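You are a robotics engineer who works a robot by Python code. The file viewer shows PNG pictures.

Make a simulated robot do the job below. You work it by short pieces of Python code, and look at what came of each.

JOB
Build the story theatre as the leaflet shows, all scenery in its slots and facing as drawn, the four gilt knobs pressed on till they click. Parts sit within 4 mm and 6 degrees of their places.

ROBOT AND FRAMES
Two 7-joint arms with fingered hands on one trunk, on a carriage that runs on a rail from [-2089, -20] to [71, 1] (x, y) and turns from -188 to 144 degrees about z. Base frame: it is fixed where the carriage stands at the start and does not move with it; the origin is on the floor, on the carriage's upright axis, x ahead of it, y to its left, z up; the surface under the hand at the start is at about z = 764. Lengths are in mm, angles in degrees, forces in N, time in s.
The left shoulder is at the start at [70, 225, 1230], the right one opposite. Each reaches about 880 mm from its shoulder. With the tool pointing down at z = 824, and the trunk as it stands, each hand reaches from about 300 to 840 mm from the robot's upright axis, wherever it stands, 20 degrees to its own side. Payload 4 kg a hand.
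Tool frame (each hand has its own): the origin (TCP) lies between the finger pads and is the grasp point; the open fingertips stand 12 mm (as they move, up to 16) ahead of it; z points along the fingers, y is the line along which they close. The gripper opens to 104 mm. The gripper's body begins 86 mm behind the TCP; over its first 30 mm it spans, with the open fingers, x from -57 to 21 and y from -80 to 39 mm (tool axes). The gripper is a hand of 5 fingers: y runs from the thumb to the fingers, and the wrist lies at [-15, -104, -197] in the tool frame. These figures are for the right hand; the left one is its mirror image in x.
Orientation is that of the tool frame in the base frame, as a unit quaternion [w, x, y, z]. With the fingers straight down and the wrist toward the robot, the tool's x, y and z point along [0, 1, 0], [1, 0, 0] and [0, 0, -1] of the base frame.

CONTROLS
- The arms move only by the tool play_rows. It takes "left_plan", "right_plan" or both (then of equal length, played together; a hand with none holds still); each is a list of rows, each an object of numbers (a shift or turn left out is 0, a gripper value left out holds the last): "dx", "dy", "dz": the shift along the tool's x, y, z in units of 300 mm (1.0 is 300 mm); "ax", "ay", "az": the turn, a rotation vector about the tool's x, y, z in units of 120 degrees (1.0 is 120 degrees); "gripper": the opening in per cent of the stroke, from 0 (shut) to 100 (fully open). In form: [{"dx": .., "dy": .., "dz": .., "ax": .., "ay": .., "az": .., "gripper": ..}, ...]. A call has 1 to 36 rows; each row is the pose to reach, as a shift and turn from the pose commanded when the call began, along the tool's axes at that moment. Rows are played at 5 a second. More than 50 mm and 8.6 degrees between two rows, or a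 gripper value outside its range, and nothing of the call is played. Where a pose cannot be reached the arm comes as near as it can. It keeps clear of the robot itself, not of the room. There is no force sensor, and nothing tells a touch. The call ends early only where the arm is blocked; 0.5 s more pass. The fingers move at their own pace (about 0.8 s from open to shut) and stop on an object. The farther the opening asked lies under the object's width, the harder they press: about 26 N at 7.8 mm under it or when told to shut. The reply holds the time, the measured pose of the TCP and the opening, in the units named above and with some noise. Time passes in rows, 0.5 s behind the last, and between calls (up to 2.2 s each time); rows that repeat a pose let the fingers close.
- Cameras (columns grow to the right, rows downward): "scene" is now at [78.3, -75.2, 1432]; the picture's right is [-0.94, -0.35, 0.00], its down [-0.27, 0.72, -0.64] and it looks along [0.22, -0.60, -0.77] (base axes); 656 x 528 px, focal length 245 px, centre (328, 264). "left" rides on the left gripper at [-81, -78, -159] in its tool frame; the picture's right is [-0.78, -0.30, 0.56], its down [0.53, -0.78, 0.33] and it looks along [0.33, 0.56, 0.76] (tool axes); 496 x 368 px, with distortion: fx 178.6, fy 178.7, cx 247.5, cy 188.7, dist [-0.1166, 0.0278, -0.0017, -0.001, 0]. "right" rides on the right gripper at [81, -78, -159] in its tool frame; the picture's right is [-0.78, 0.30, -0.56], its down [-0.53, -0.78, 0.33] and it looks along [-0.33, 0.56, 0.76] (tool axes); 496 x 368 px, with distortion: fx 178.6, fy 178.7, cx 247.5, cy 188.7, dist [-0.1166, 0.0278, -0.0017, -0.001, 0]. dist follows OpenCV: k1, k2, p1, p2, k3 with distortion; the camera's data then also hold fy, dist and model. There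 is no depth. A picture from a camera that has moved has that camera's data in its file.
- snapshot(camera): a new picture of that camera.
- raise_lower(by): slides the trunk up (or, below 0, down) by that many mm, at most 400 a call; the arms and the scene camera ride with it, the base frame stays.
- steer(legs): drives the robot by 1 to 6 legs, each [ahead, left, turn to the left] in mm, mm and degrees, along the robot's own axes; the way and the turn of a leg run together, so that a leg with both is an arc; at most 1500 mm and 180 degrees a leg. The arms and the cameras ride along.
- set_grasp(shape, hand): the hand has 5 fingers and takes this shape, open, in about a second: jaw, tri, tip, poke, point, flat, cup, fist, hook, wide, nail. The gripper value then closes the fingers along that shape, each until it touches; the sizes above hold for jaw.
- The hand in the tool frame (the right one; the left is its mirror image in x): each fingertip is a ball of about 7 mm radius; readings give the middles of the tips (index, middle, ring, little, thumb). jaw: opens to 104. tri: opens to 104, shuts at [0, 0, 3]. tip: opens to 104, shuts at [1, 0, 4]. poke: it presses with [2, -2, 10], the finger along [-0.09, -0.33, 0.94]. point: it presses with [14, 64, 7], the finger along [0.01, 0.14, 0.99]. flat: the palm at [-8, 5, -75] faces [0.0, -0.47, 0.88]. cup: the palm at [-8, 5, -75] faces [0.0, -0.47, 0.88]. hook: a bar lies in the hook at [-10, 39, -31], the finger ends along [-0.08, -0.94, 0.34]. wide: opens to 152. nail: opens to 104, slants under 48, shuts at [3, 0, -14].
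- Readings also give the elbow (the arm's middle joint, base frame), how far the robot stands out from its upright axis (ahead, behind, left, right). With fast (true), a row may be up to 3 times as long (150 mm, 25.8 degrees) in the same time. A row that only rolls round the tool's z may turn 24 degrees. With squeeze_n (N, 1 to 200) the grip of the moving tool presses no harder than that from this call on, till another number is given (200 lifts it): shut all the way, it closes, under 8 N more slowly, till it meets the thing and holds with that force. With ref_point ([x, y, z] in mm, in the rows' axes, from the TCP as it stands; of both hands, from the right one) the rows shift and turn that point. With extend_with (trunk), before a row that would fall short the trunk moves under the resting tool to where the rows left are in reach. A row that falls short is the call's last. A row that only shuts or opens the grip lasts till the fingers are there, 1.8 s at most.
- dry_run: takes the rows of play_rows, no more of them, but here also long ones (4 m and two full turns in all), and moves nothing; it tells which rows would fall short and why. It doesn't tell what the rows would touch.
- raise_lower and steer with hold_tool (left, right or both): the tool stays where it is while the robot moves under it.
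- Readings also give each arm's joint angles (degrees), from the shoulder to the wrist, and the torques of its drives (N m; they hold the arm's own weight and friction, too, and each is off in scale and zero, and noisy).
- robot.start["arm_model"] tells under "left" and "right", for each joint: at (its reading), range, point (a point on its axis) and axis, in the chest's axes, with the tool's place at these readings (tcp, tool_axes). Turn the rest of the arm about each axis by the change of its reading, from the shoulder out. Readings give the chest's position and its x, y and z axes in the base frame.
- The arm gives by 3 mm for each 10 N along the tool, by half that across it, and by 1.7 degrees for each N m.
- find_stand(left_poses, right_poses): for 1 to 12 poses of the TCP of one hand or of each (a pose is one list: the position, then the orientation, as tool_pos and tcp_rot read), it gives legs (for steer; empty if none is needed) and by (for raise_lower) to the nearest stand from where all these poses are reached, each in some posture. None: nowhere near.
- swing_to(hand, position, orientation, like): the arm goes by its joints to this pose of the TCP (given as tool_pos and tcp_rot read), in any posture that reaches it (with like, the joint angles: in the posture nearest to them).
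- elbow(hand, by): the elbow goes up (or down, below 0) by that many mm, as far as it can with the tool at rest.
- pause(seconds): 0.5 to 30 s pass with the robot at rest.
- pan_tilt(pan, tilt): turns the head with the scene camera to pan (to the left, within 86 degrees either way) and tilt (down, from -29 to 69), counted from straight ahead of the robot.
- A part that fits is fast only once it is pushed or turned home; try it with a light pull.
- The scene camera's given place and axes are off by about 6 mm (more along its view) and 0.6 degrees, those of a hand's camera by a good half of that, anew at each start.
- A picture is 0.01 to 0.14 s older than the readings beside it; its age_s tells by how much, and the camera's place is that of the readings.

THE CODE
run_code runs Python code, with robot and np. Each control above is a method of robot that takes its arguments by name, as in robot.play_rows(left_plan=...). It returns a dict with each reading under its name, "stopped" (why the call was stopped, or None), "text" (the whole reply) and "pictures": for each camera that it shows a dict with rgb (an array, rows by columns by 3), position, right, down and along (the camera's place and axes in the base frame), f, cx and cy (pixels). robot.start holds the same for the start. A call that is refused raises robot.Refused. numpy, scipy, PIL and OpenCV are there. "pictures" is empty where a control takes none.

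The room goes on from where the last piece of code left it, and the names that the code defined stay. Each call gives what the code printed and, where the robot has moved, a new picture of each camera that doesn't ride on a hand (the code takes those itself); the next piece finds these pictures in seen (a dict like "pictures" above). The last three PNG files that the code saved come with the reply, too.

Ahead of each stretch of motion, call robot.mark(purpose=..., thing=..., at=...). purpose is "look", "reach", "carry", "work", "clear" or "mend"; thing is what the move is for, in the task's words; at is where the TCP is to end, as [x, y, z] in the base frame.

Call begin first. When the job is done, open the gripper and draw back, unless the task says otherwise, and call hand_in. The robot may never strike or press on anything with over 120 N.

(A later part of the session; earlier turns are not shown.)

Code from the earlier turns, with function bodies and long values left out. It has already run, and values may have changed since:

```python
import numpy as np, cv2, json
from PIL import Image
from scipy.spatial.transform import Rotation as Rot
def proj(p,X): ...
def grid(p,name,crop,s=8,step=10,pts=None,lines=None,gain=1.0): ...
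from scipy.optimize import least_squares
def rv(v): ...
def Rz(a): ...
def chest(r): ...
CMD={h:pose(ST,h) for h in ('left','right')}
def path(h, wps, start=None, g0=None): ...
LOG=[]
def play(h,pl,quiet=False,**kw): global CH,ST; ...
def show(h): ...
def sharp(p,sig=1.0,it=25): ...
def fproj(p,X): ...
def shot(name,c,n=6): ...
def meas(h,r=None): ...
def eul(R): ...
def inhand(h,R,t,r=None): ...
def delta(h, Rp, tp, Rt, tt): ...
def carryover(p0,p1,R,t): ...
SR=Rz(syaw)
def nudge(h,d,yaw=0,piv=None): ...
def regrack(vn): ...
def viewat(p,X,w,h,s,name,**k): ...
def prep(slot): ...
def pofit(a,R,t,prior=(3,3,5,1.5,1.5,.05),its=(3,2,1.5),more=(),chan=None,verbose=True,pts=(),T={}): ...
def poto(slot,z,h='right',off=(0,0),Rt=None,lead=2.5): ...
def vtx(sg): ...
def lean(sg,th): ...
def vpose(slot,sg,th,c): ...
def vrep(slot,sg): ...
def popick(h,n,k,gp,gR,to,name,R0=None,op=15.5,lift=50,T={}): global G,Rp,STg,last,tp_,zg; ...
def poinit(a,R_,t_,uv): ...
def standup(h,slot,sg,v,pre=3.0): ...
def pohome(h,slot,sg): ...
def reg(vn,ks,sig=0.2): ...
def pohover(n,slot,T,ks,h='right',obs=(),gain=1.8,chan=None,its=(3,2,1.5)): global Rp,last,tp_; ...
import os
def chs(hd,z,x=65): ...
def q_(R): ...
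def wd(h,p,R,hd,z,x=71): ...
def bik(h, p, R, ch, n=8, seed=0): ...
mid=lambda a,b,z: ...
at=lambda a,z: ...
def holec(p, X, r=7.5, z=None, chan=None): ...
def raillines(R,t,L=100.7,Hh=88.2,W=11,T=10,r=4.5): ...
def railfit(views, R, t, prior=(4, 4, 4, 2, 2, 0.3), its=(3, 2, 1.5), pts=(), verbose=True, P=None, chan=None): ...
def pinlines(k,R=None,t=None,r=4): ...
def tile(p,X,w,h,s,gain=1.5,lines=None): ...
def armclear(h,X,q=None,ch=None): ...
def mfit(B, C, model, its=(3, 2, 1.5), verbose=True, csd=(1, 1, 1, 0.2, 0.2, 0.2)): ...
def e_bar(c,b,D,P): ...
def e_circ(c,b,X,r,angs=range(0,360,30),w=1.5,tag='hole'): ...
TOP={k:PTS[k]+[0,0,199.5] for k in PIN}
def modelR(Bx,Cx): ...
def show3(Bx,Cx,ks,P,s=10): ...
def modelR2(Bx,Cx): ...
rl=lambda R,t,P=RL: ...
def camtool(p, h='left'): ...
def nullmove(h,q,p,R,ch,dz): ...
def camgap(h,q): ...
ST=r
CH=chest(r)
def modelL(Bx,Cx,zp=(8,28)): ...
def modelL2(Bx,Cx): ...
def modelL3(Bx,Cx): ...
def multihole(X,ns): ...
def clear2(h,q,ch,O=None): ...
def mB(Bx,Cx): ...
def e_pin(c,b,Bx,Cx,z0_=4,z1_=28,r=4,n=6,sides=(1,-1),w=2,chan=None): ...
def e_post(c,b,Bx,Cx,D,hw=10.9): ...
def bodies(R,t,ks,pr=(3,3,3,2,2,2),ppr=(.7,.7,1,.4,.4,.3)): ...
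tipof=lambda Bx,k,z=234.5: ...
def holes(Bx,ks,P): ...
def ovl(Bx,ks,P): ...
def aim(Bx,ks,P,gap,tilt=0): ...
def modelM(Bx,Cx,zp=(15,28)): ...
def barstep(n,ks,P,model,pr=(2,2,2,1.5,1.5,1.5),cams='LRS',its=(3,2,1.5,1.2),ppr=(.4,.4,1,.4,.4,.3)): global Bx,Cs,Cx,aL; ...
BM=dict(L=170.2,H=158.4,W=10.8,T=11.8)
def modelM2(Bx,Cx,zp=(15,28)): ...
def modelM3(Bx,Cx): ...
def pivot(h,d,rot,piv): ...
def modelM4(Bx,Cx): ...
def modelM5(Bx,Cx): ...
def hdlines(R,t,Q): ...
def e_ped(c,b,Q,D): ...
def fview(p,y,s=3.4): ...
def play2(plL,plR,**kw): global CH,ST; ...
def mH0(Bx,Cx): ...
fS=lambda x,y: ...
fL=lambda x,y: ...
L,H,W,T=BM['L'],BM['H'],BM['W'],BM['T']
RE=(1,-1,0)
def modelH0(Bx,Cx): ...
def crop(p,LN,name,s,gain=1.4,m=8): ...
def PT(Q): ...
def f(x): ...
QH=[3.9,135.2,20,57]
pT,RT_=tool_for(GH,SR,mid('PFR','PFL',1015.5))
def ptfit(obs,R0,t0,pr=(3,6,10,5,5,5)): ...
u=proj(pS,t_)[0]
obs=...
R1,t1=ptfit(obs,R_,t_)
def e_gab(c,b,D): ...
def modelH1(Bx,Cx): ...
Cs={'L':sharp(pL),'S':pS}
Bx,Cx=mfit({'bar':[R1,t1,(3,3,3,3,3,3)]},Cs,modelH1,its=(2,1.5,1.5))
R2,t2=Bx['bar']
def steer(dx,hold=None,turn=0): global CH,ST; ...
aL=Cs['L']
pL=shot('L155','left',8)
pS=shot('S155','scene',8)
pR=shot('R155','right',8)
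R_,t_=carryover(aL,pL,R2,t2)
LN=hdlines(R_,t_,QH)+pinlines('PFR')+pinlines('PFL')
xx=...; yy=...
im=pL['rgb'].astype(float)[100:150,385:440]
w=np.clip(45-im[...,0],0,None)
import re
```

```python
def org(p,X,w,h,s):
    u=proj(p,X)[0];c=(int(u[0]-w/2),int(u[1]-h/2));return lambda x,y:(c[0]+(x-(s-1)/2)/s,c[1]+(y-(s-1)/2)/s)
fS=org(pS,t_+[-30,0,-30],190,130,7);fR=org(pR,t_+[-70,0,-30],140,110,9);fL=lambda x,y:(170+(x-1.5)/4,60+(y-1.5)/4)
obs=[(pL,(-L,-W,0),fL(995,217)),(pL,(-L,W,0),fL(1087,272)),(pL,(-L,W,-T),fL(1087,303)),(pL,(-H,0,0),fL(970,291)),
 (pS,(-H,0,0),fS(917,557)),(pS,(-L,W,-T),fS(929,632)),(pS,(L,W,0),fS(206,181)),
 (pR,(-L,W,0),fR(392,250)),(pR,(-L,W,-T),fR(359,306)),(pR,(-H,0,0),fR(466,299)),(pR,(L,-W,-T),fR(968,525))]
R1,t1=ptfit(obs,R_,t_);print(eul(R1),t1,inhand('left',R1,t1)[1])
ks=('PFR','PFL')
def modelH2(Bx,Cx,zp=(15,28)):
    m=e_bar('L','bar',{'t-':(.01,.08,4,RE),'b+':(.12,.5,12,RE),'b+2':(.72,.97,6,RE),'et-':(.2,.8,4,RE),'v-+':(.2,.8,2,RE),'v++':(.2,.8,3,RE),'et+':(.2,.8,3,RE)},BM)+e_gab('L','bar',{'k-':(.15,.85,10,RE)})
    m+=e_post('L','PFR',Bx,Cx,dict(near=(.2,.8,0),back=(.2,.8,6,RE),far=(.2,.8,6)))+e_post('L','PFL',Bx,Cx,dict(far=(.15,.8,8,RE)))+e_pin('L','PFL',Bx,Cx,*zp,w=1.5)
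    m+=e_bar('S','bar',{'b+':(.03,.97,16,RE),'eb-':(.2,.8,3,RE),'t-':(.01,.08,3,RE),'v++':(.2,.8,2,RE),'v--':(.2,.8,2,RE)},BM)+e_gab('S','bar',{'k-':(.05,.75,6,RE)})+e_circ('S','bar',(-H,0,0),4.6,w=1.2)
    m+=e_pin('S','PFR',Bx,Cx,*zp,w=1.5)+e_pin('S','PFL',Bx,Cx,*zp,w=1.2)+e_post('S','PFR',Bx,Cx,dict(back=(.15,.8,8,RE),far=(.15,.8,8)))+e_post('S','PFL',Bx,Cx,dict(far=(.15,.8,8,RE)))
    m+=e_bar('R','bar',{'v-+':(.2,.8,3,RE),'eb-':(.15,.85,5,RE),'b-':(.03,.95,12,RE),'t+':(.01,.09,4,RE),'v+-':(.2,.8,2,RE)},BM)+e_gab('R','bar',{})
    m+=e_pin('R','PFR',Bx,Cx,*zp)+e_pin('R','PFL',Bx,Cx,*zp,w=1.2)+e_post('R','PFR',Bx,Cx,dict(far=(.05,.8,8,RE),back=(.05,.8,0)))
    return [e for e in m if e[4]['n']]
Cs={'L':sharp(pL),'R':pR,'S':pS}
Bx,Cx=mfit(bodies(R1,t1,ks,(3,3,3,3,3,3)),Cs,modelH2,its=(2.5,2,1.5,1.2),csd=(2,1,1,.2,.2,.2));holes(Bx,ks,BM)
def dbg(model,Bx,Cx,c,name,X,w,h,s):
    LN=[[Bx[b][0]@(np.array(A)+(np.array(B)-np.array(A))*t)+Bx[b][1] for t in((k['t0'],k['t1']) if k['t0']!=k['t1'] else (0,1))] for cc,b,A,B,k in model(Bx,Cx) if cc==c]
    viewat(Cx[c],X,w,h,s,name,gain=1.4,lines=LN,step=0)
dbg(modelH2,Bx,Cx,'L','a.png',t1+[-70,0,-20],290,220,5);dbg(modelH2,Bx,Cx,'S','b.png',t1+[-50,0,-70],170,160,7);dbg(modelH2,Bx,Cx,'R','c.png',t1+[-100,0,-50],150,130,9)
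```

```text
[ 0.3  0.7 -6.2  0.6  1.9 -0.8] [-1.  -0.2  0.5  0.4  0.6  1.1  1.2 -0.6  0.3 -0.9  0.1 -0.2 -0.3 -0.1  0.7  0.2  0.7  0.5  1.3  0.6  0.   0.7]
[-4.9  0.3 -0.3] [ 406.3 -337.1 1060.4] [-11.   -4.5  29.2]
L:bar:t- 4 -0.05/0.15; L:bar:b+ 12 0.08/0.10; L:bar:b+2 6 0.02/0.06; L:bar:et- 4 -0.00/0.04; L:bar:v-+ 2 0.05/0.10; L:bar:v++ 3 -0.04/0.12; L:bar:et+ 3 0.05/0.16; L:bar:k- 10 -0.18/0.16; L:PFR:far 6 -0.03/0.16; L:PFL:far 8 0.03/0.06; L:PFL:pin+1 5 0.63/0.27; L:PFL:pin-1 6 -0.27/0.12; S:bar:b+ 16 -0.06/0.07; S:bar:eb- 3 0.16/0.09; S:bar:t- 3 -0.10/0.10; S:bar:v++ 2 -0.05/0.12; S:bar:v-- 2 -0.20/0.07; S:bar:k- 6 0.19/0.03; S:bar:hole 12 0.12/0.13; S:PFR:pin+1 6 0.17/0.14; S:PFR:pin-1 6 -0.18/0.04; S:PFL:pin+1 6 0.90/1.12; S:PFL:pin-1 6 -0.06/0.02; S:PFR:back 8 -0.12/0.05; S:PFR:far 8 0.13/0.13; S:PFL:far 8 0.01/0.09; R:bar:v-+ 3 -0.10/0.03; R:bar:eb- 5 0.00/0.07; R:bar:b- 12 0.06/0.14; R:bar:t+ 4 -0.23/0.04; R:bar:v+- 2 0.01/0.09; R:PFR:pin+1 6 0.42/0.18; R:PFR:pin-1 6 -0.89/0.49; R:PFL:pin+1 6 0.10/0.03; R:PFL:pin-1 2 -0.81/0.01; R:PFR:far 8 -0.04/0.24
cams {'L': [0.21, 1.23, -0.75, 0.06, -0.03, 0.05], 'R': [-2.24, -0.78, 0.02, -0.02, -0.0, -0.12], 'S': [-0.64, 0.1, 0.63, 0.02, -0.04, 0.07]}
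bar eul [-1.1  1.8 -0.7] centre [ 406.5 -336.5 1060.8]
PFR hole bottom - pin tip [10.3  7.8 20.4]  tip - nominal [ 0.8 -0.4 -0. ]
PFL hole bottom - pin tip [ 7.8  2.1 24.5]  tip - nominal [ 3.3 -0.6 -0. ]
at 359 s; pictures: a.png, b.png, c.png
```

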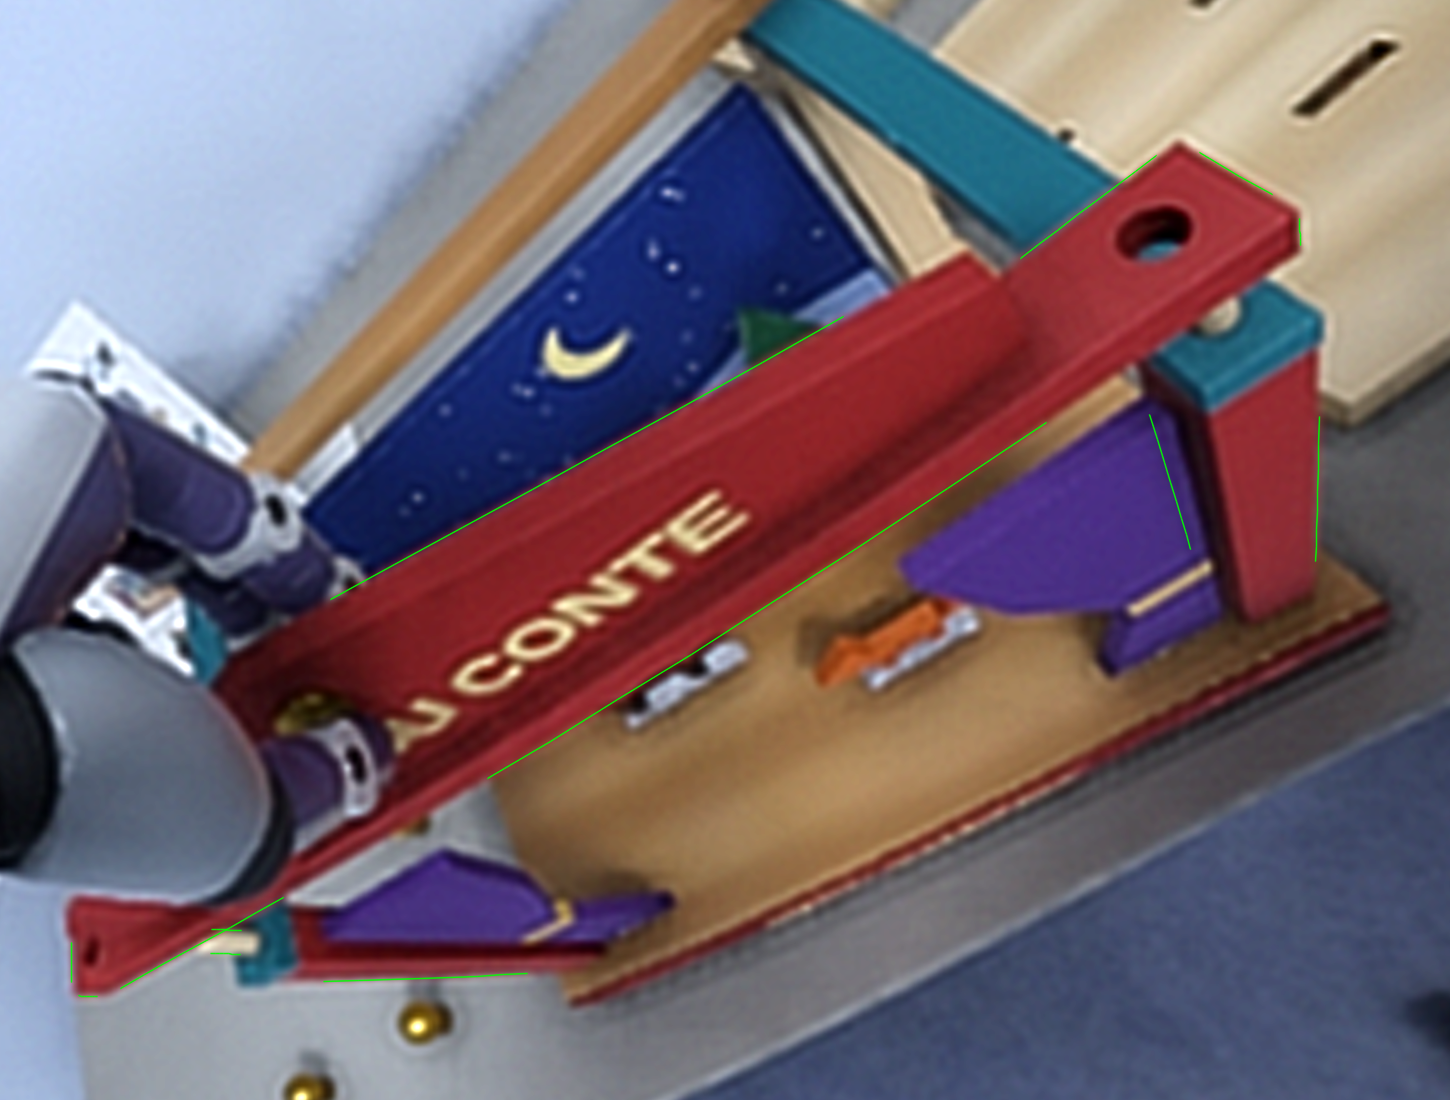

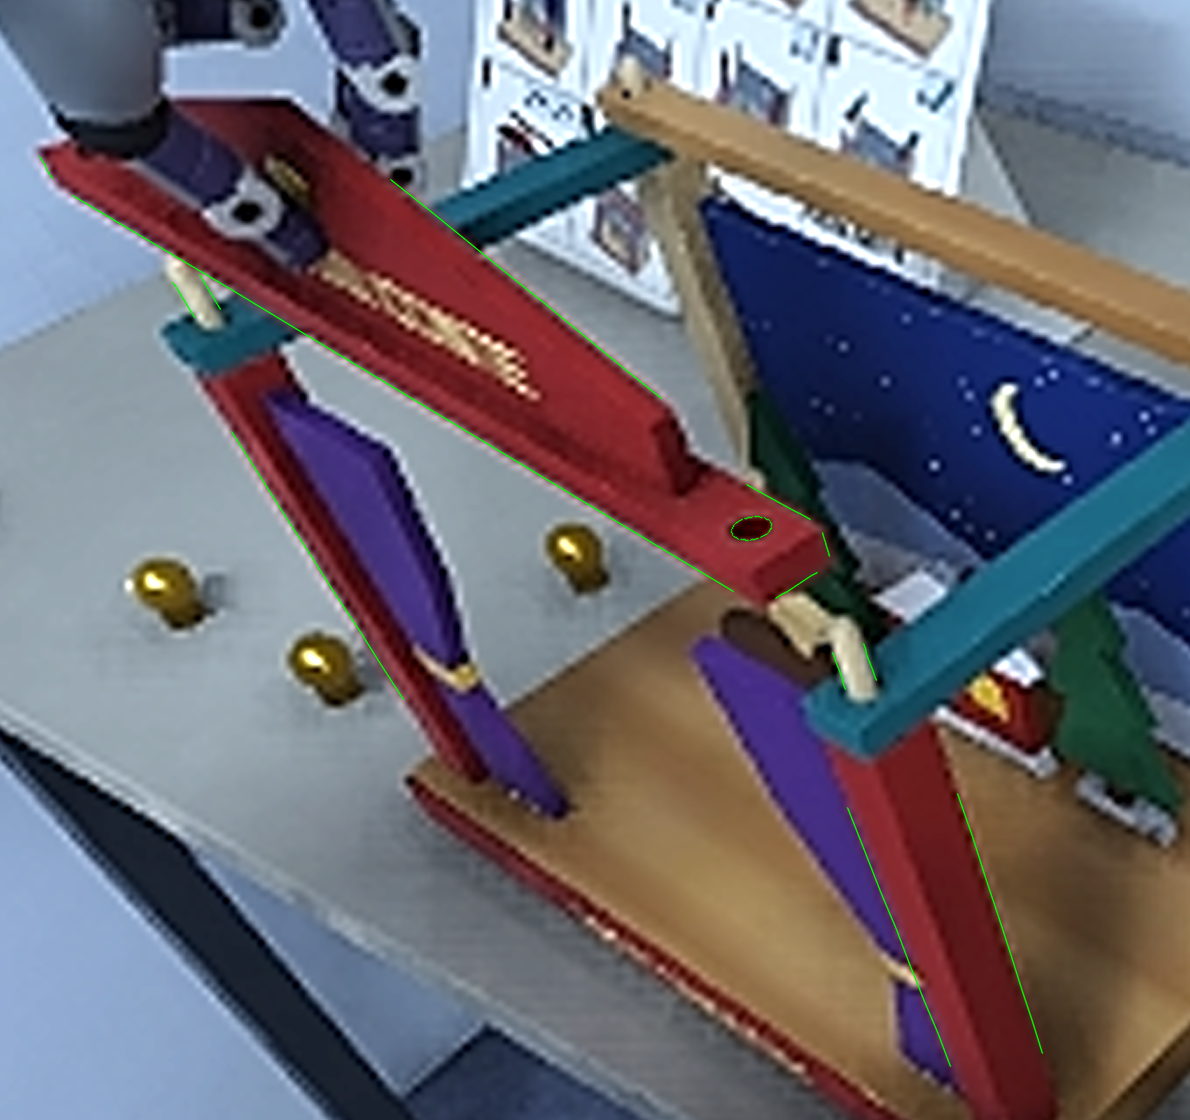

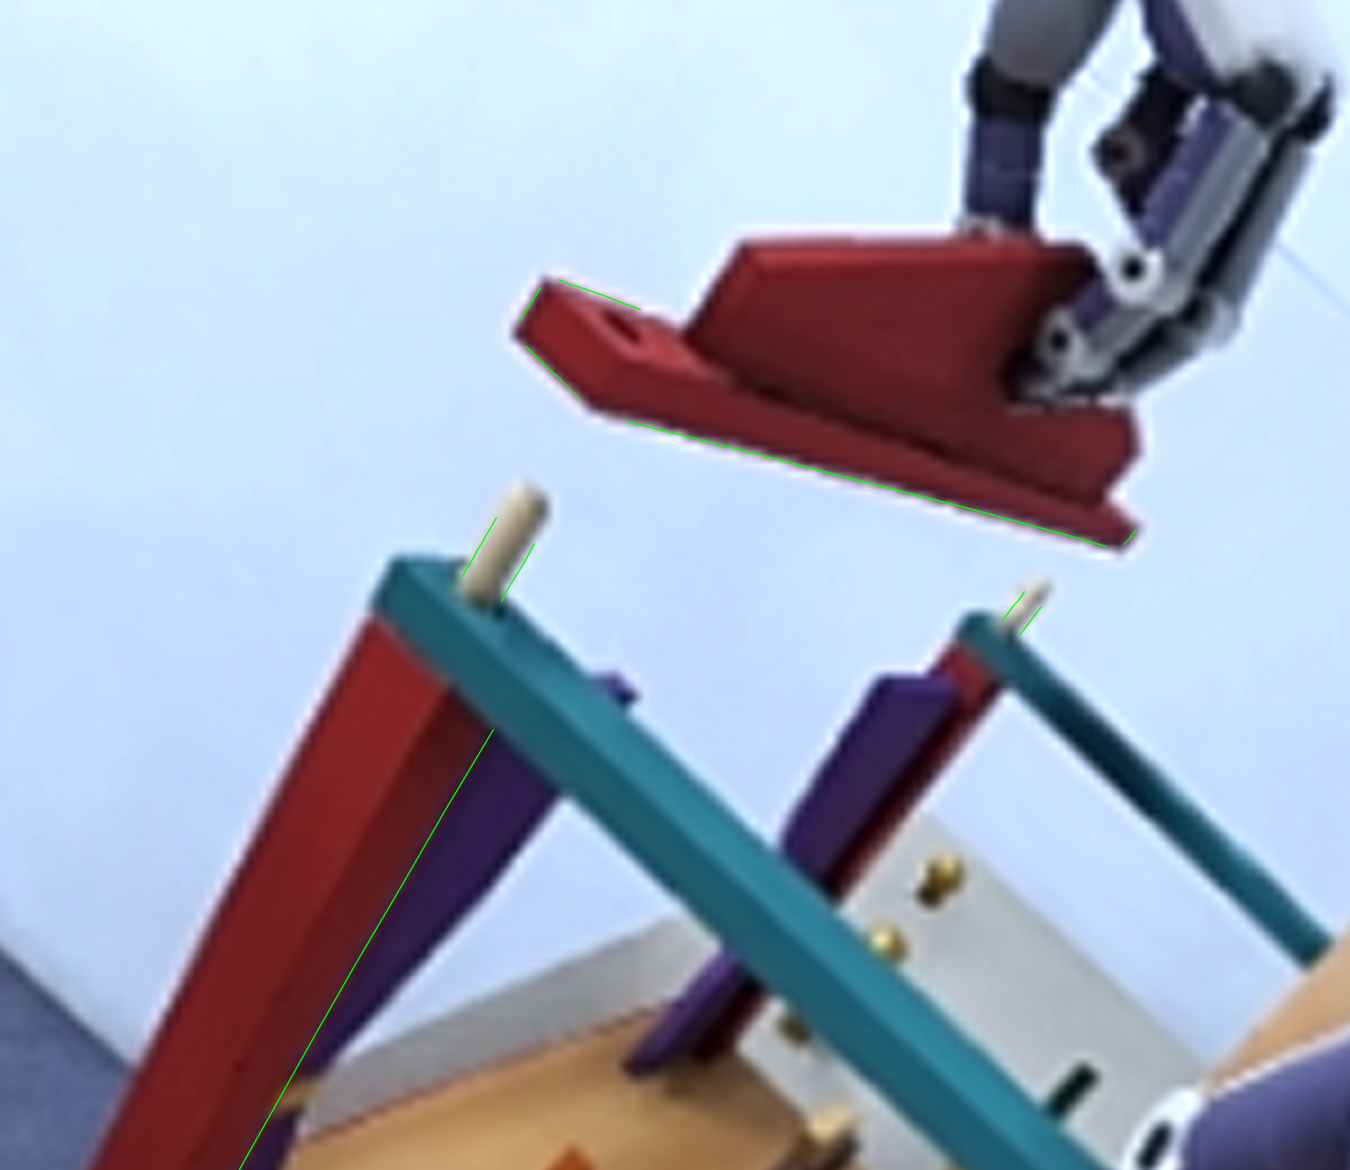

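```python
YB=(1,0,-1);TE=(-1,.5,.5)
def e_rail(c,b,D):
    E={'b-':((-11,11,200),(-11,-89,200)),'t+':((11,11,211.5),(11,-89,211.5)),'t-':((-11,11,211.5),(-11,-89,211.5)),'et':((-11,11.5,211.5),(11,11.5,211.5)),'eb':((-11,11.5,200),(11,11.5,200))}
    return [(c,b,*E[k],dict(n=v[2],t0=v[0],t1=v[1],tag='r'+k,chan=(v[3] if len(v)>3 else None),wt=.6)) for k,v in D.items()]
def modelH3(Bx,Cx,zp=(15,28)):
    m=e_bar('L','bar',{'t-':(.01,.08,4,RE),'b+':(.12,.5,12,RE),'b+2':(.72,.82,4,RE),'et-':(.2,.8,4,RE),'v-+':(.2,.8,2,RE),'v++':(.2,.8,0,RE),'et+':(.2,.8,3,RE),'v+-':(.2,.8,0,RE)},BM)+e_gab('L','bar',{'k-':(.15,.85,10,RE)})
    m+=e_post('L','PFR',Bx,Cx,dict(near=(.1,.8,6),far=(.1,.8,8,RE)))+e_post('L','PFL',Bx,Cx,dict(far=(.15,.8,8,RE)))+e_rail('L','PFL',{'b-':(.03,.17,4,RE)})+e_rail('L','PFR',{'eb':(.2,.8,4,RE)})
    m+=e_bar('S','bar',{'b+':(.03,.85,14,RE),'eb-':(.2,.8,3,RE),'t-':(.01,.08,3,RE),'v++':(.2,.8,2,RE),'v--':(.2,.8,2,RE)},BM)+e_gab('S','bar',{'k-':(.05,.75,6,RE)})+e_circ('S','bar',(-H,0,0),4.6,w=1.2)
    m+=e_pin('S','PFR',Bx,Cx,*zp,w=1.5)+e_pin('S','PFL',Bx,Cx,13,20,n=3,sides=(-1,),w=1.2)+e_post('S','PFR',Bx,Cx,dict(back=(.15,.8,8,RE),far=(.15,.8,8)))+e_post('S','PFL',Bx,Cx,dict(far=(.15,.8,8,RE)))+e_rail('S','PFL',{'b-':(.03,.17,3,RE)})
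    m+=e_bar('R','bar',{'v-+':(.2,.8,3,RE),'eb-':(.15,.85,5,RE),'b-':(.03,.95,12,RE),'t+':(.01,.09,4,RE),'v+-':(.2,.8,2,RE)},BM)
    m+=e_pin('R','PFR',Bx,Cx,17,29,chan=YB)+e_pin('R','PFL',Bx,Cx,17,27,n=4,w=1.2,chan=YB)+e_post('R','PFR',Bx,Cx,dict(far=(.1,.8,8,RE),back=(.05,.8,8,RE)))+e_post('R','PFL',Bx,Cx,dict(back=(.02,.08,2,RE)))
    return [e for e in m if e[4]['n']]
Bx,Cx=mfit(bodies(*Bx['bar'],ks,(2,2,2,2,2,2)),Cs,modelH3,its=(2,1.5,1.2),csd=(2,1,1,.2,.2,.2));o=holes(Bx,ks,BM)
Ra,ta=aim(Bx,ks,BM,8,1.1);print(eul(SR.T@Ra),[Ra@[s*H,0,-T]+ta-tipof(Bx,k) for s,k in zip((-1,1),ks)])
Rb,tb=Bx['bar'];pn,Rn=delta('left',Rb,tb,Ra@rv([.6,0,0]),ta);print(pn-CMD['left'][0],np.degrees(Rot.from_matrix(Rn@CMD['left'][1].T).as_rotvec()))
```

```text
L:bar:t- 4 -0.01/0.16; L:bar:b+ 12 0.07/0.10; L:bar:b+2 4 0.00/0.24; L:bar:et- 4 0.01/0.04; L:bar:v-+ 2 0.02/0.10; L:bar:et+ 3 0.05/0.16; L:bar:k- 10 -0.18/0.16; L:PFR:near 6 0.10/0.08; L:PFR:far 8 -0.15/0.20; L:PFL:far 8 0.02/0.05; L:PFL:rb- 4 0.03/0.02; L:PFR:reb 4 0.11/0.08; S:bar:b+ 14 -0.08/0.07; S:bar:eb- 3 0.15/0.09; S:bar:t- 3 -0.10/0.10; S:bar:v++ 2 -0.04/0.12; S:bar:v-- 2 -0.20/0.07; S:bar:k- 6 0.21/0.03; S:bar:hole 12 0.12/0.13; S:PFR:pin+1 6 0.12/0.14; S:PFR:pin-1 6 -0.23/0.05; S:PFL:pin-1 3 0.01/0.04; S:PFR:back 8 -0.14/0.04; S:PFR:far 8 0.14/0.15; S:PFL:far 8 -0.01/0.09; S:PFL:rb- 3 0.13/0.02; R:bar:v-+ 3 -0.21/0.03; R:bar:eb- 5 -0.03/0.06; R:bar:b- 12 0.04/0.13; R:bar:t+ 4 -0.21/0.04; R:bar:v+- 2 -0.15/0.10; R:PFR:pin+1 6 0.31/0.06; R:PFR:pin-1 6 -0.01/0.03; R:PFL:pin+1 4 -0.21/0.02; R:PFL:pin-1 4 0.42/0.02; R:PFR:far 8 -0.04/0.11; R:PFR:back 8 0.11/0.08; R:PFL:back 2 -0.05/0.21
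cams {'L': [0.4, 1.4, -1.0, 0.07, 0.0, 0.01], 'R': [-3.15, -1.19, 0.03, 0.1, 0.02, -0.16], 'S': [0.11, 0.27, 0.57, 0.01, 0.02, 0.05]}
bar eul [-1.1  1.8 -0.7] centre [ 406.6 -336.3 1060.5]
PFR hole bottom - pin tip [10.6  7.6 20.3]  tip - nominal [ 0.6  0.1 -0. ]
PFL hole bottom - pin tip [ 9.  2. 24.]  tip - nominal [ 2.2 -0.4  0. ]
[-0.1  0.  -1.1] [array([ 0.8, -0.1,  5. ]), array([-0.8,  0.1, 11. ])]
[-10.3  -3.  -14.1] [-1.2 -0.3  1. ]
at 359 s; pictures: none, as the robot has not moved
```

```python
robot.mark(purpose='carry',thing='header',at=[float(v) for v in np.round(pT)])
play('left',path('left',[(pn+SR@[-.5,0,0],Rn,0,4.5)]));print(ST['left_fingertips'])
Cs0=Cs;Bx0=Bx
def look3(n):
    return {'L':sharp(shot('L'+n,'left',8)),'R':shot('R'+n,'right',8),'S':shot('S'+n,'scene',8)}
Cs=look3('156')
R_,t_=carryover(Cs0['L'],Cs['L'],*Bx0['bar']);LN=hdlines(R_,t_,QH)+pinlines('PFR')+pinlines('PFL')
def ov3(Cs,LN,t):
    viewat(Cs['L'],t+[-70,0,-20],290,220,5,'a.png',gain=1.3,lines=LN,step=0);viewat(Cs['S'],t+[-50,0,-20],170,120,7,'b.png',gain=1.4,lines=LN,step=0);viewat(Cs['R'],t+[-100,0,-10],110,90,11,'c.png',gain=1.2,lines=LN,step=0)
ov3(Cs,LN,t_)
```

```text
left t 360.2 pos [ 398.4 -339.5 1078.8] err [ 7.6  1.2 -2.3] rot err [-0.22, 0.16, -0.02] open 1.5 q [141.0, 106.7, -100.5, 124.7, 82.7, -86.2, 4.5] tq [2.8, -8.02, 4.16, -0.35, -0.58, 0.85, 0.03] elb [440.6, 31.0, 1049.4] chestz 1113.5
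[[-8.8, 8.3, 3.1], [7.2, 7.7, 3.8], [24.9, -4.6, -65.7], [37.4, -5.9, -70.8], [-0.9, -9.3, 3.2]]
at 360 s; pictures: scene, a.png, b.png, c.png
```

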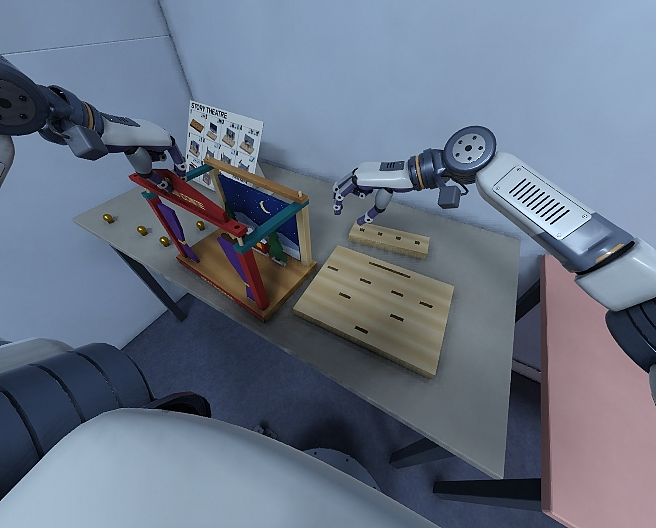

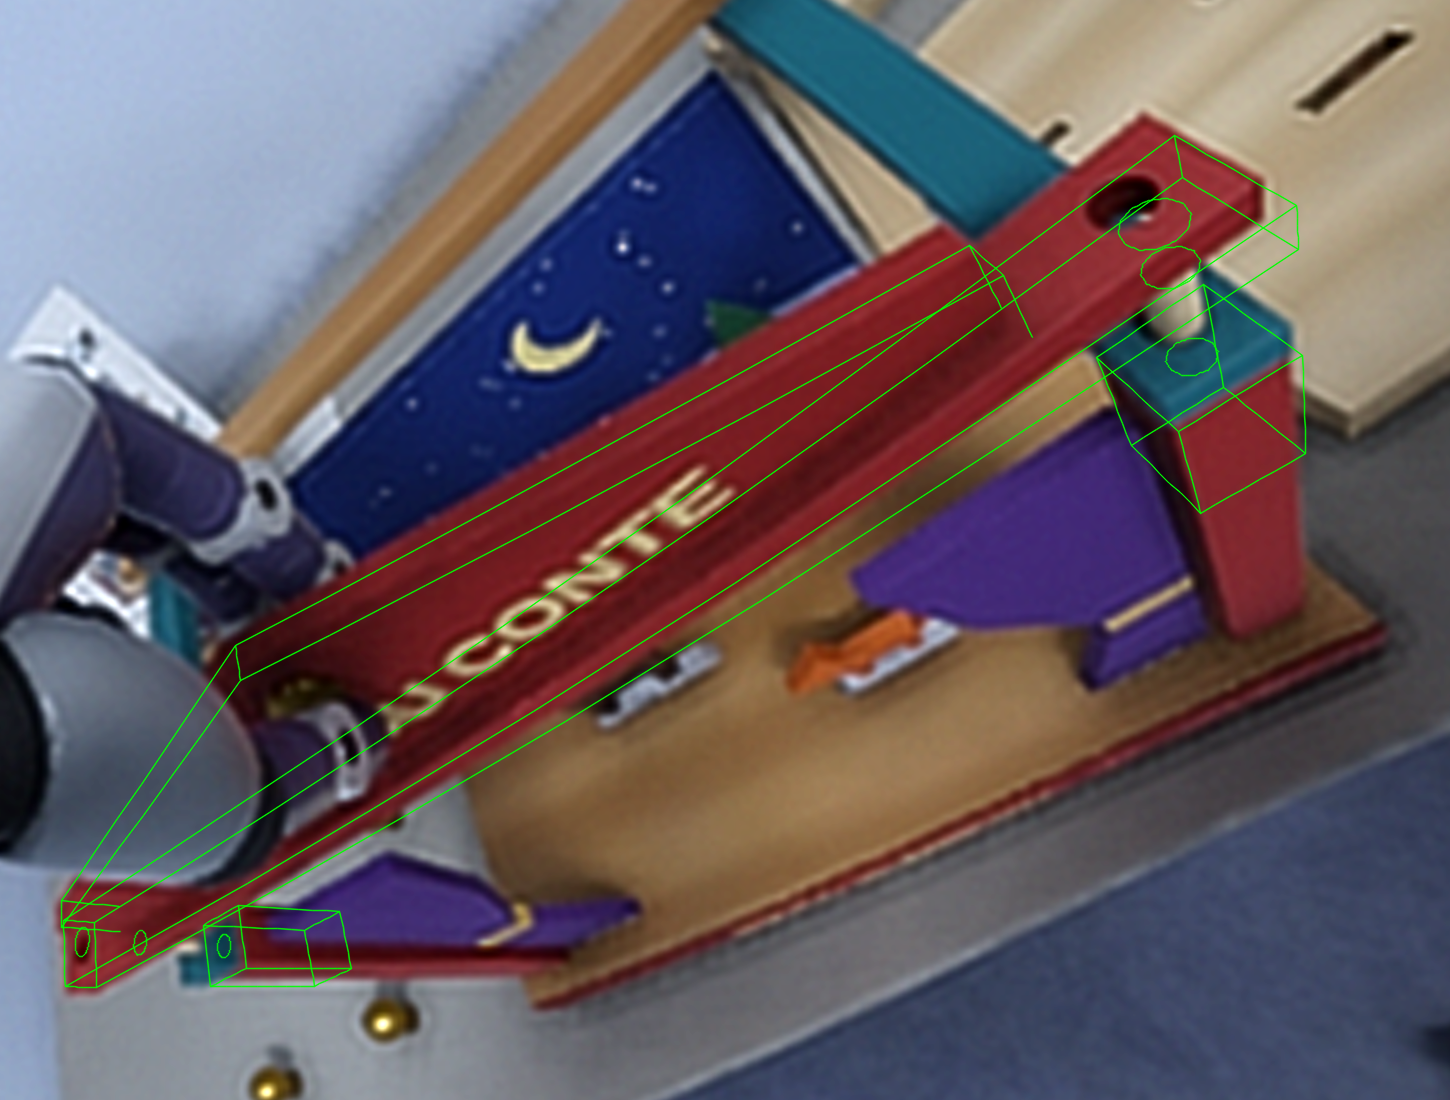

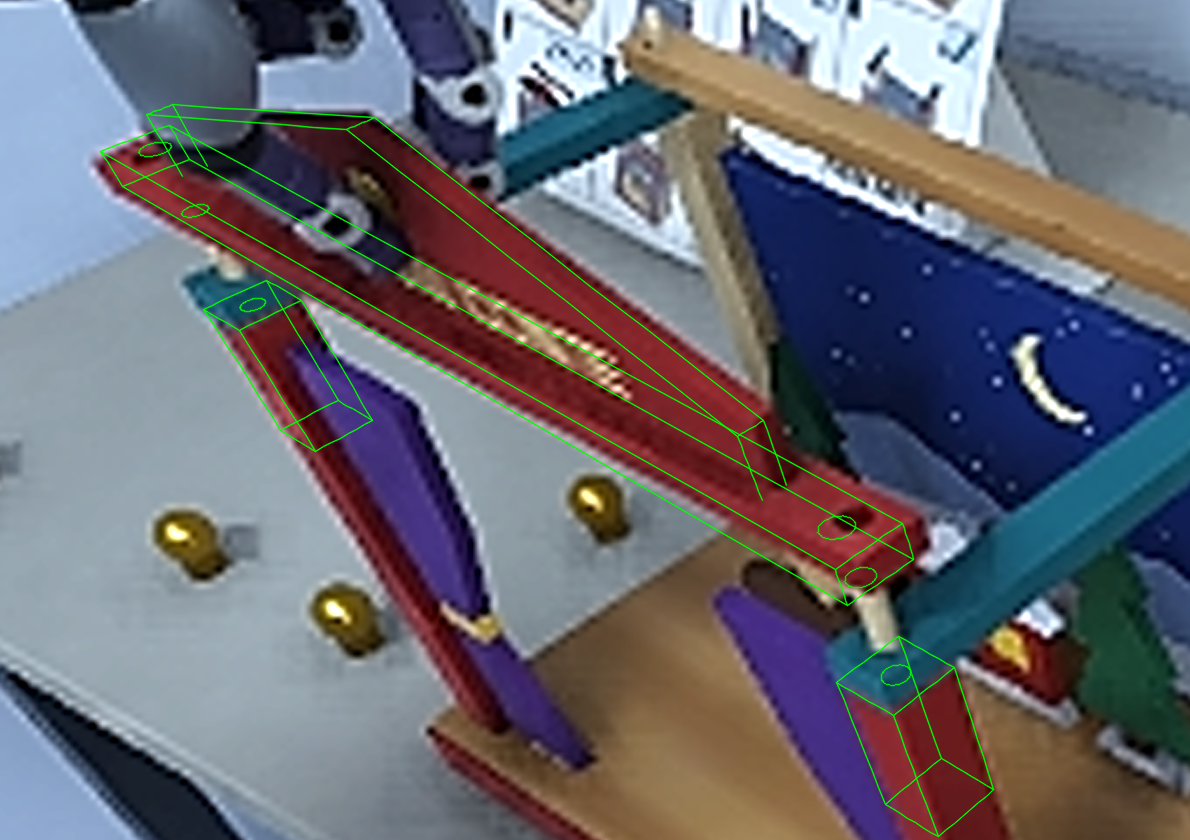

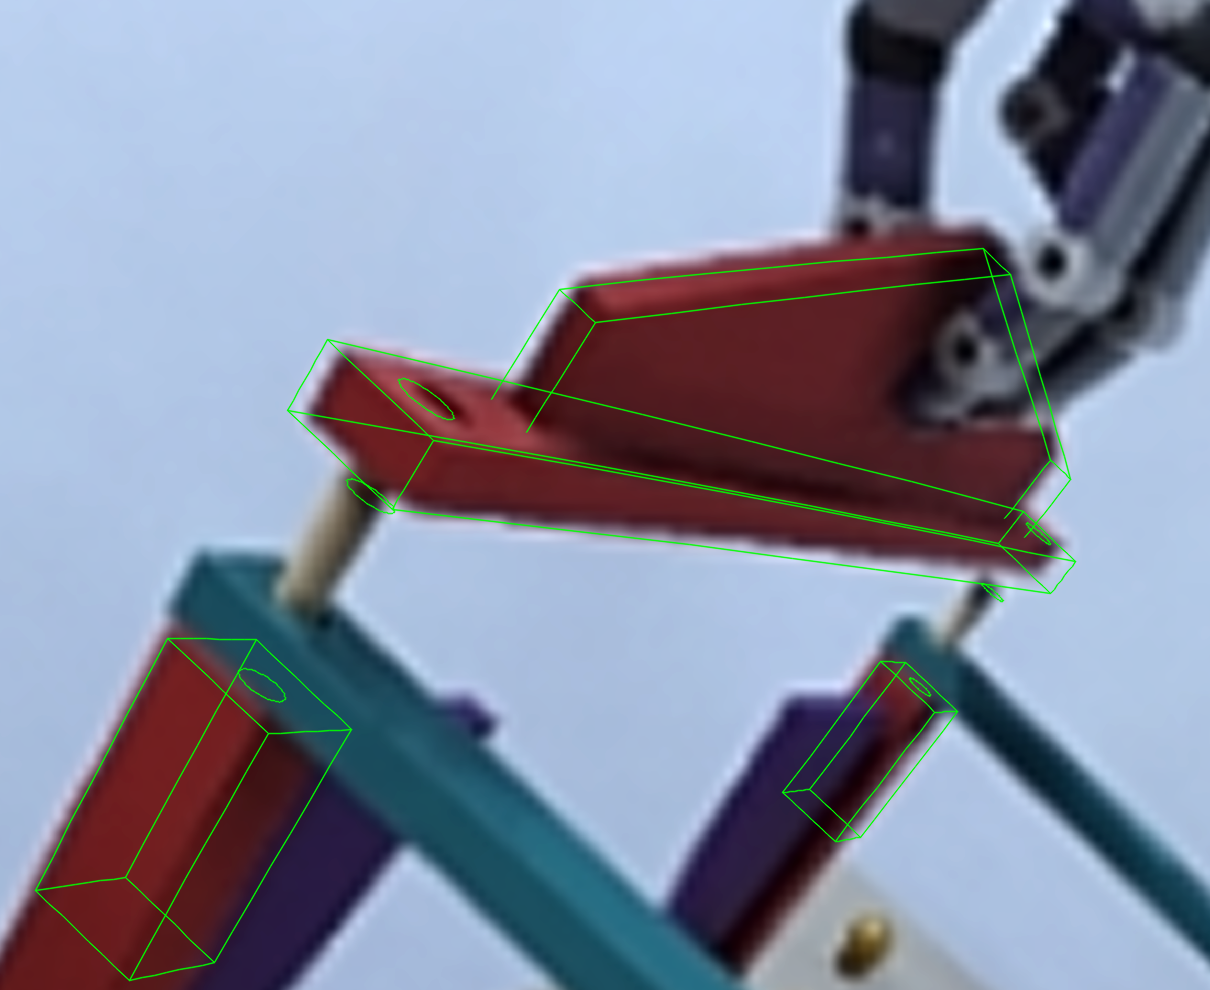

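```python
def coarse(Cs,R,t):
    def m(Bx,Cx): return e_bar('L','bar',{'t-':(.01,.08,4,RE),'b+':(.15,.45,10,RE),'b+2':(.72,.8,3,RE),'et-':(.3,.7,4,RE)},BM)+e_gab('L','bar',{'k-':(.2,.85,10,RE)})+e_bar('S','bar',{'b+':(.2,.8,10,RE)},BM)+e_gab('S','bar',{'k-':(.1,.7,6,RE)})
    B,C=mfit({'bar':[R,t,(1,1.5,4,1.5,1.5,1.5)]},{k:Cs[k] for k in'LS'},m,its=(9,5,3),verbose=False);return B['bar']
def modelH4(Bx,Cx):
    m=[e for e in modelH3(Bx,Cx,zp=(14,21)) if not(e[0]=='R' and e[4]['tag'].startswith('pin')) and not(e[0]=='R' and e[4]['tag']=='eb-')]
    m+=e_pin('R','PFR',Bx,Cx,17,26,n=5,chan=YB)+e_pin('R','PFL',Bx,Cx,17,24,n=3,w=1.2,chan=YB)+e_pin('L','PFR',Bx,Cx,14,22,n=4,w=1.5,chan=(1,0,0))+e_bar('R','bar',{'eb-':(.7,.95,2,RE)},BM)
    return m
def hfit(R,t,model=None,verbose=True):
    global Bx,Cx
    R1,t1=coarse(Cs,R,t)
    Bx,Cx=mfit(bodies(R1,t1,ks,(2,2,2,2,2,2),(.4,.4,1,.4,.4,.3)),Cs,model or modelH4,its=(2.5,1.5,1.2),csd=(2,1,1,.2,.2,.2),verbose=verbose);o=holes(Bx,ks,BM)
    LN=ovl(Bx,ks,BM);ims=[np.hstack([tile(Cx[c],TOP[k]+[0,0,35],46,50,10,1.4,LN) for c in Cx]) for k in ks];Image.fromarray(np.vstack(ims)).save('a.png');os.remove('t.png');return o
o=hfit(R_,t_)
```

```text
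L:bar:t- 4 -0.07/0.28; L:bar:b+ 12 0.02/0.15; L:bar:b+2 4 0.00/0.22; L:bar:et- 4 -0.09/0.10; L:bar:v-+ 2 -0.15/0.11; L:bar:et+ 3 0.06/0.11; L:bar:k- 10 -0.13/0.12; L:PFR:near 6 0.15/0.14; L:PFR:far 8 -0.17/0.21; L:PFL:far 8 0.03/0.08; L:PFL:rb- 4 0.12/0.14; L:PFR:reb 4 0.04/0.06; S:bar:b+ 14 -0.11/0.11; S:bar:eb- 3 0.27/0.08; S:bar:t- 3 -0.13/0.04; S:bar:v++ 2 0.10/0.14; S:bar:v-- 2 0.10/0.01; S:bar:k- 6 0.21/0.08; S:bar:hole 12 0.11/0.09; S:PFR:pin+1 6 0.23/0.07; S:PFR:pin-1 6 -0.30/0.02; S:PFL:pin-1 3 -0.09/0.64; S:PFR:back 8 -0.17/0.03; S:PFR:far 8 0.21/0.20; S:PFL:far 8 0.00/0.06; S:PFL:rb- 3 0.15/0.13; R:bar:v-+ 3 -0.09/0.04; R:bar:b- 12 0.02/0.13; R:bar:t+ 4 -0.15/0.05; R:bar:v+- 2 -0.18/0.08; R:PFR:far 8 -0.01/0.07; R:PFR:back 8 0.14/0.16; R:PFL:back 2 0.02/0.14; R:PFR:pin+1 5 0.29/0.02; R:PFR:pin-1 5 0.00/0.03; R:PFL:pin+1 3 -0.11/0.02; R:PFL:pin-1 3 0.39/0.04; L:PFR:pin+1 4 0.04/0.07; L:PFR:pin-1 3 -0.22/0.07; R:bar:eb- 2 -0.13/0.11
cams {'L': [0.52, 1.59, -0.53, 0.04, 0.02, 0.03], 'R': [-2.52, -1.96, -0.35, 0.03, 0.1, -0.2], 'S': [0.17, 0.34, 0.71, 0.01, 0.0, 0.04]}
bar eul [ 1.4 -0.1 -0.8] centre [ 396.3 -339.7 1045.8]
PFR hole bottom - pin tip [ 0.7 -3.9  5.2]  tip - nominal [ 0.4  0.1 -0. ]
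PFL hole bottom - pin tip [-0.9  4.8  9.7]  tip - nominal [ 1.9 -0.7  0.1]
at 360 s; pictures: a.png
```

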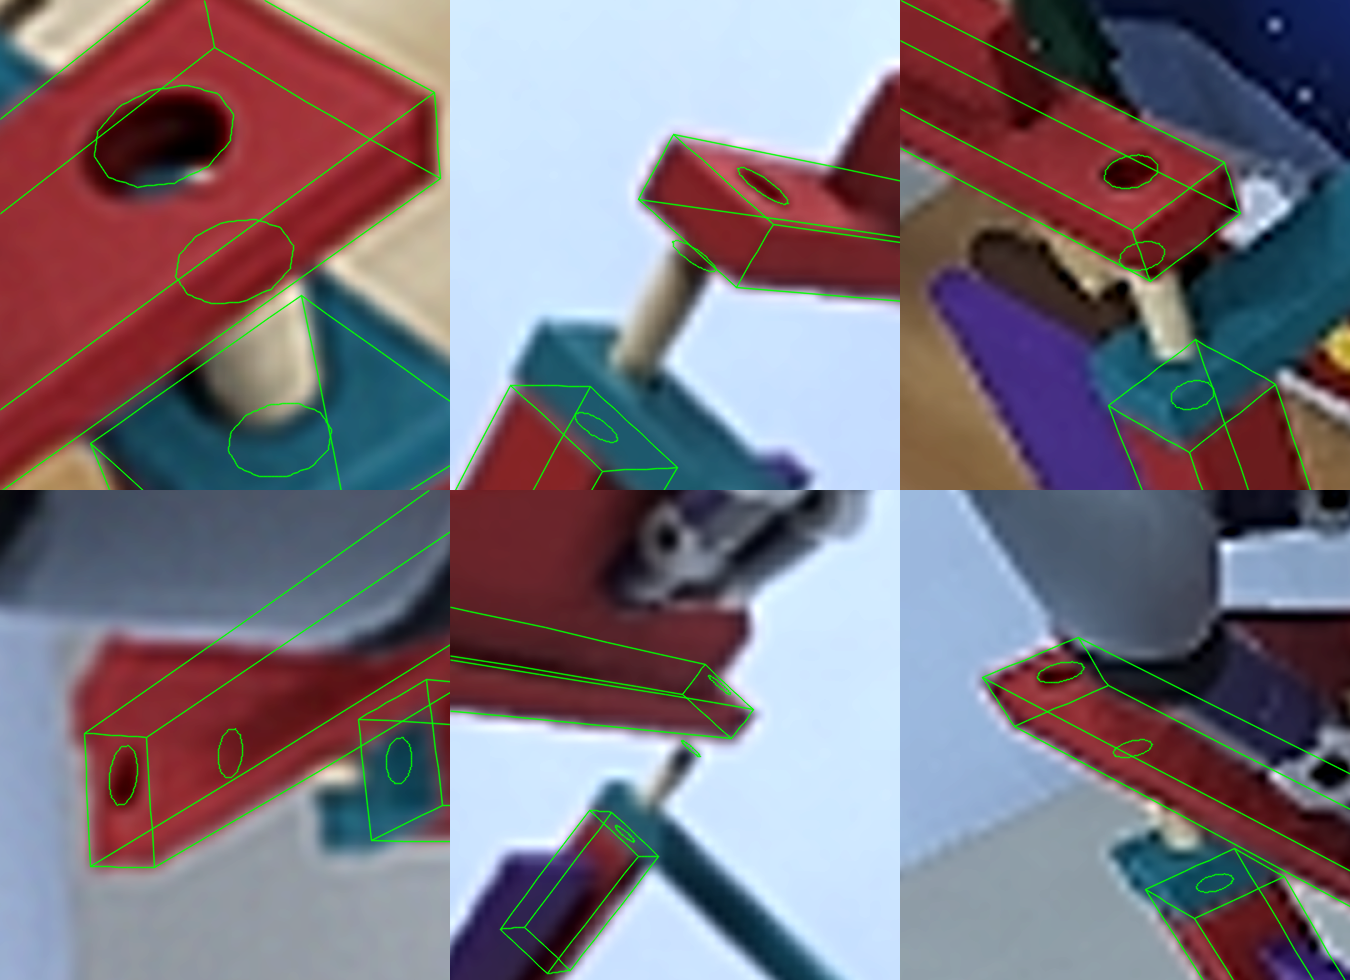

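```python
def modelH5(Bx,Cx):
    m=modelH4(Bx,Cx)
    for e in e_circ('L','bar',(-H,0,0),4.7,w=2): e[4]['chan']=RE;m.append(e)
    return m
o=hfit(*Bx['bar'],model=modelH5,verbose=False)
def hstep(n,pl,model=None,verbose=False,**kw):
    global Cs
    play('left',pl,**kw);print(ST['left_fingertips']);Cs0=Cs;Cs=look3(n)
    return hfit(*carryover(Cs0['L'],Cs['L'],*Bx['bar']),model=model or modelH5,verbose=verbose)
def hmove(o,w0,w1,roll=0):
    # bring the hole-minus-pin offsets o to w0 (right) and w1 (left)
    d0=np.array(w0)-o[0];d1=np.array(w1)-o[1];d=(d0+d1)/2;d[0]=d0[0]
    rot=np.degrees([np.radians(roll),-(d1[2]-d0[2])/(2*H),(d1[1]-d0[1])/(2*H)]);print('move',d,rot)
    R,t=Bx['bar'];return pivot('left',d,rot,t+R@[0,0,-T])
pn,Rn=hmove(o,(0.3,0,2.5),(0,0,8))
o=hstep('157',path('left',[(pn,Rn,0,1.6)]))
```

```text
bar eul [ 1.3  0.1 -0.8] centre [ 396.4 -339.9 1045.6]
PFR hole bottom - pin tip [ 1.  -3.8  5.1]  tip - nominal [0.2 0.  0. ]
PFL hole bottom - pin tip [-0.5  4.7  9.5]  tip - nominal [ 1.6 -0.8  0. ]
move [-0.7 -0.4 -2. ] [ 0.  -0.2 -1.5]
left t 361.0 pos [ 398.1 -342.1 1077.4] err [ 8.1 -1.  -1.7] rot err [-0.3, -0.07, 0.15] open 1.5 q [140.8, 106.7, -100.7, 124.7, 83.2, -85.5, 3.1] tq [2.78, -8.86, 4.07, -0.66, -0.44, 0.88, -0.01] elb [440.6, 31.0, 1049.4] chestz 1113.5
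[[-8.8, 8.3, 3.1], [7.2, 7.7, 3.8], [24.9, -4.6, -65.7], [37.4, -5.9, -70.8], [-0.9, -9.3, 3.2]]
bar eul [ 0.  -0.2 -1.3] centre [ 395.1 -341.4 1044.9]
PFR hole bottom - pin tip [ 0. -2.  3.]  tip - nominal [0.2 0.2 0. ]
PFL hole bottom - pin tip [-2.  -1.3 10.2]  tip - nominal [ 2.1 -0.2  0. ]
at 361 s; pictures: scene, a.png
```

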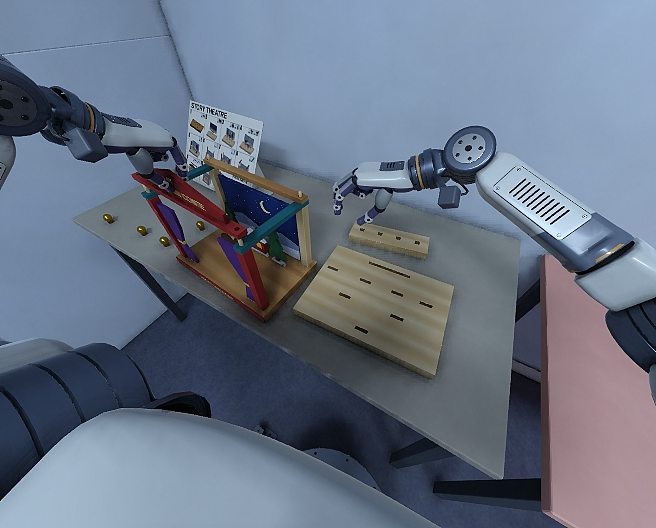

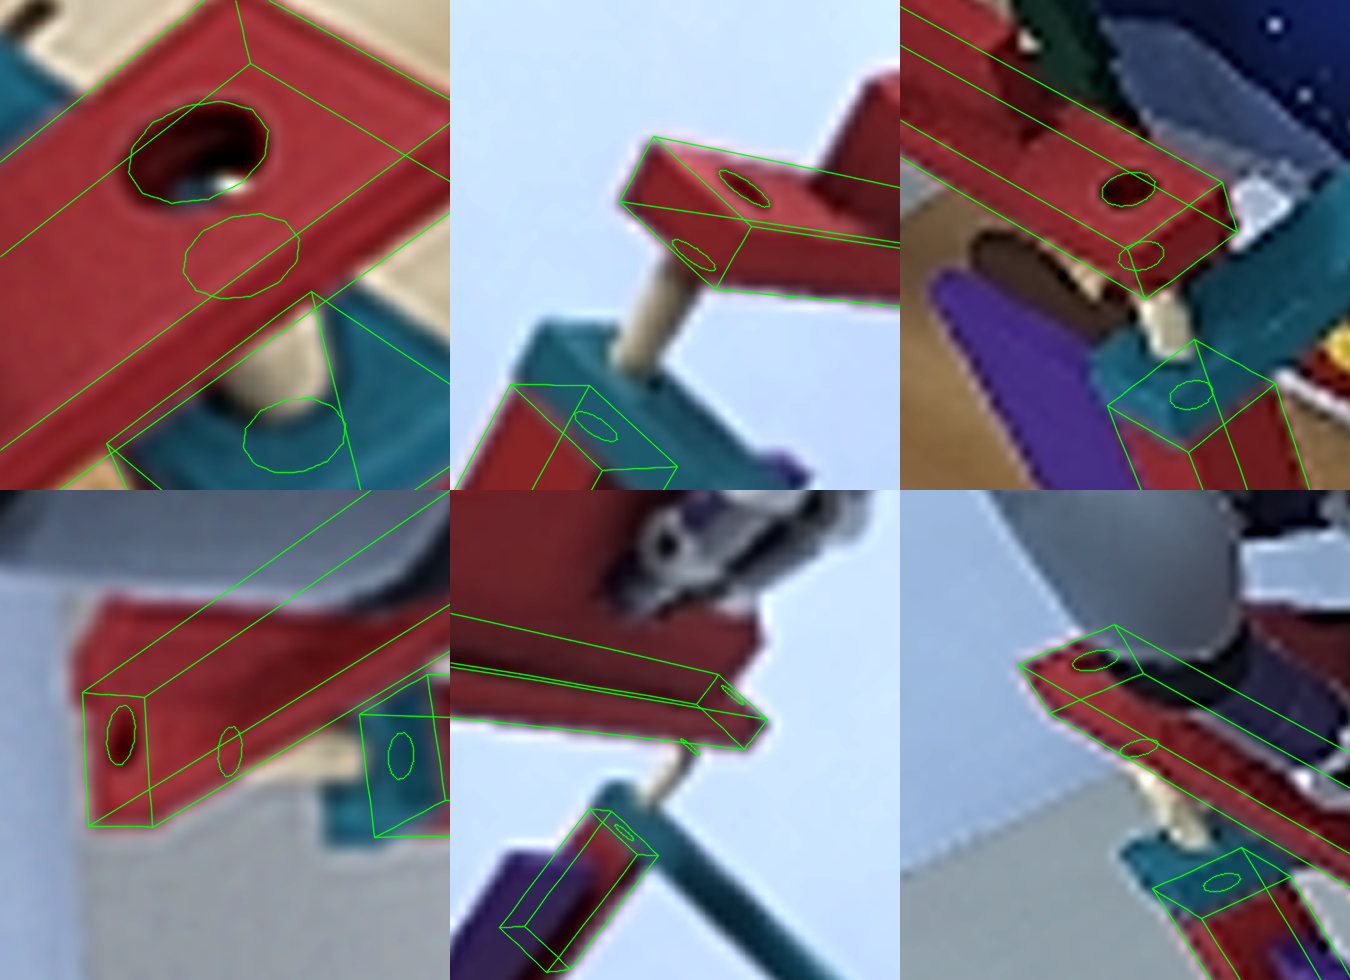

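```python
def modelH6(Bx,Cx):
    m=[e for e in modelH5(Bx,Cx) if not(e[4]['tag'].startswith('pin')) and not(e[0]=='L' and e[4]['tag']=='reb')]
    m+=e_pin('R','PFR',Bx,Cx,16,21,n=3,chan=YB,w=1.2)+e_pin('R','PFL',Bx,Cx,16,21,n=2,w=1.2,chan=YB)
    return m
pl=path('left',[(*nudge('left',(.4,1.7,-1.2)),0,3),(*nudge('left',(.4,1.7,-7)),0,2)])
o=hstep('158',pl,modelH6)
```

```text
left t 362.0 pos [ 397.9 -339.4 1069.3] err [ 7.4  0.1 -2.8] rot err [-0.29, 0.05, 0.14] open 1.5 q [140.2, 108.0, -100.9, 125.6, 82.8, -84.9, 2.8] tq [2.54, -7.84, 4.13, -0.47, -0.56, 0.88, 0.02] elb [437.0, 36.1, 1045.9] chestz 1113.5
[[-8.8, 8.3, 3.1], [7.2, 7.7, 3.8], [24.9, -4.6, -65.7], [37.4, -5.9, -70.8], [-0.9, -9.3, 3.2]]
bar eul [ 0.  -0.2 -1.2] centre [ 394.6 -338.8 1037.7]
PFR hole bottom - pin tip [-1.2  0.5 -4. ]  tip - nominal [ 0.7  0.3 -0. ]
PFL hole bottom - pin tip [-2.9  1.9  2.8]  tip - nominal [ 2.4 -0.7  0. ]
at 362 s; pictures: scene, a.png
```

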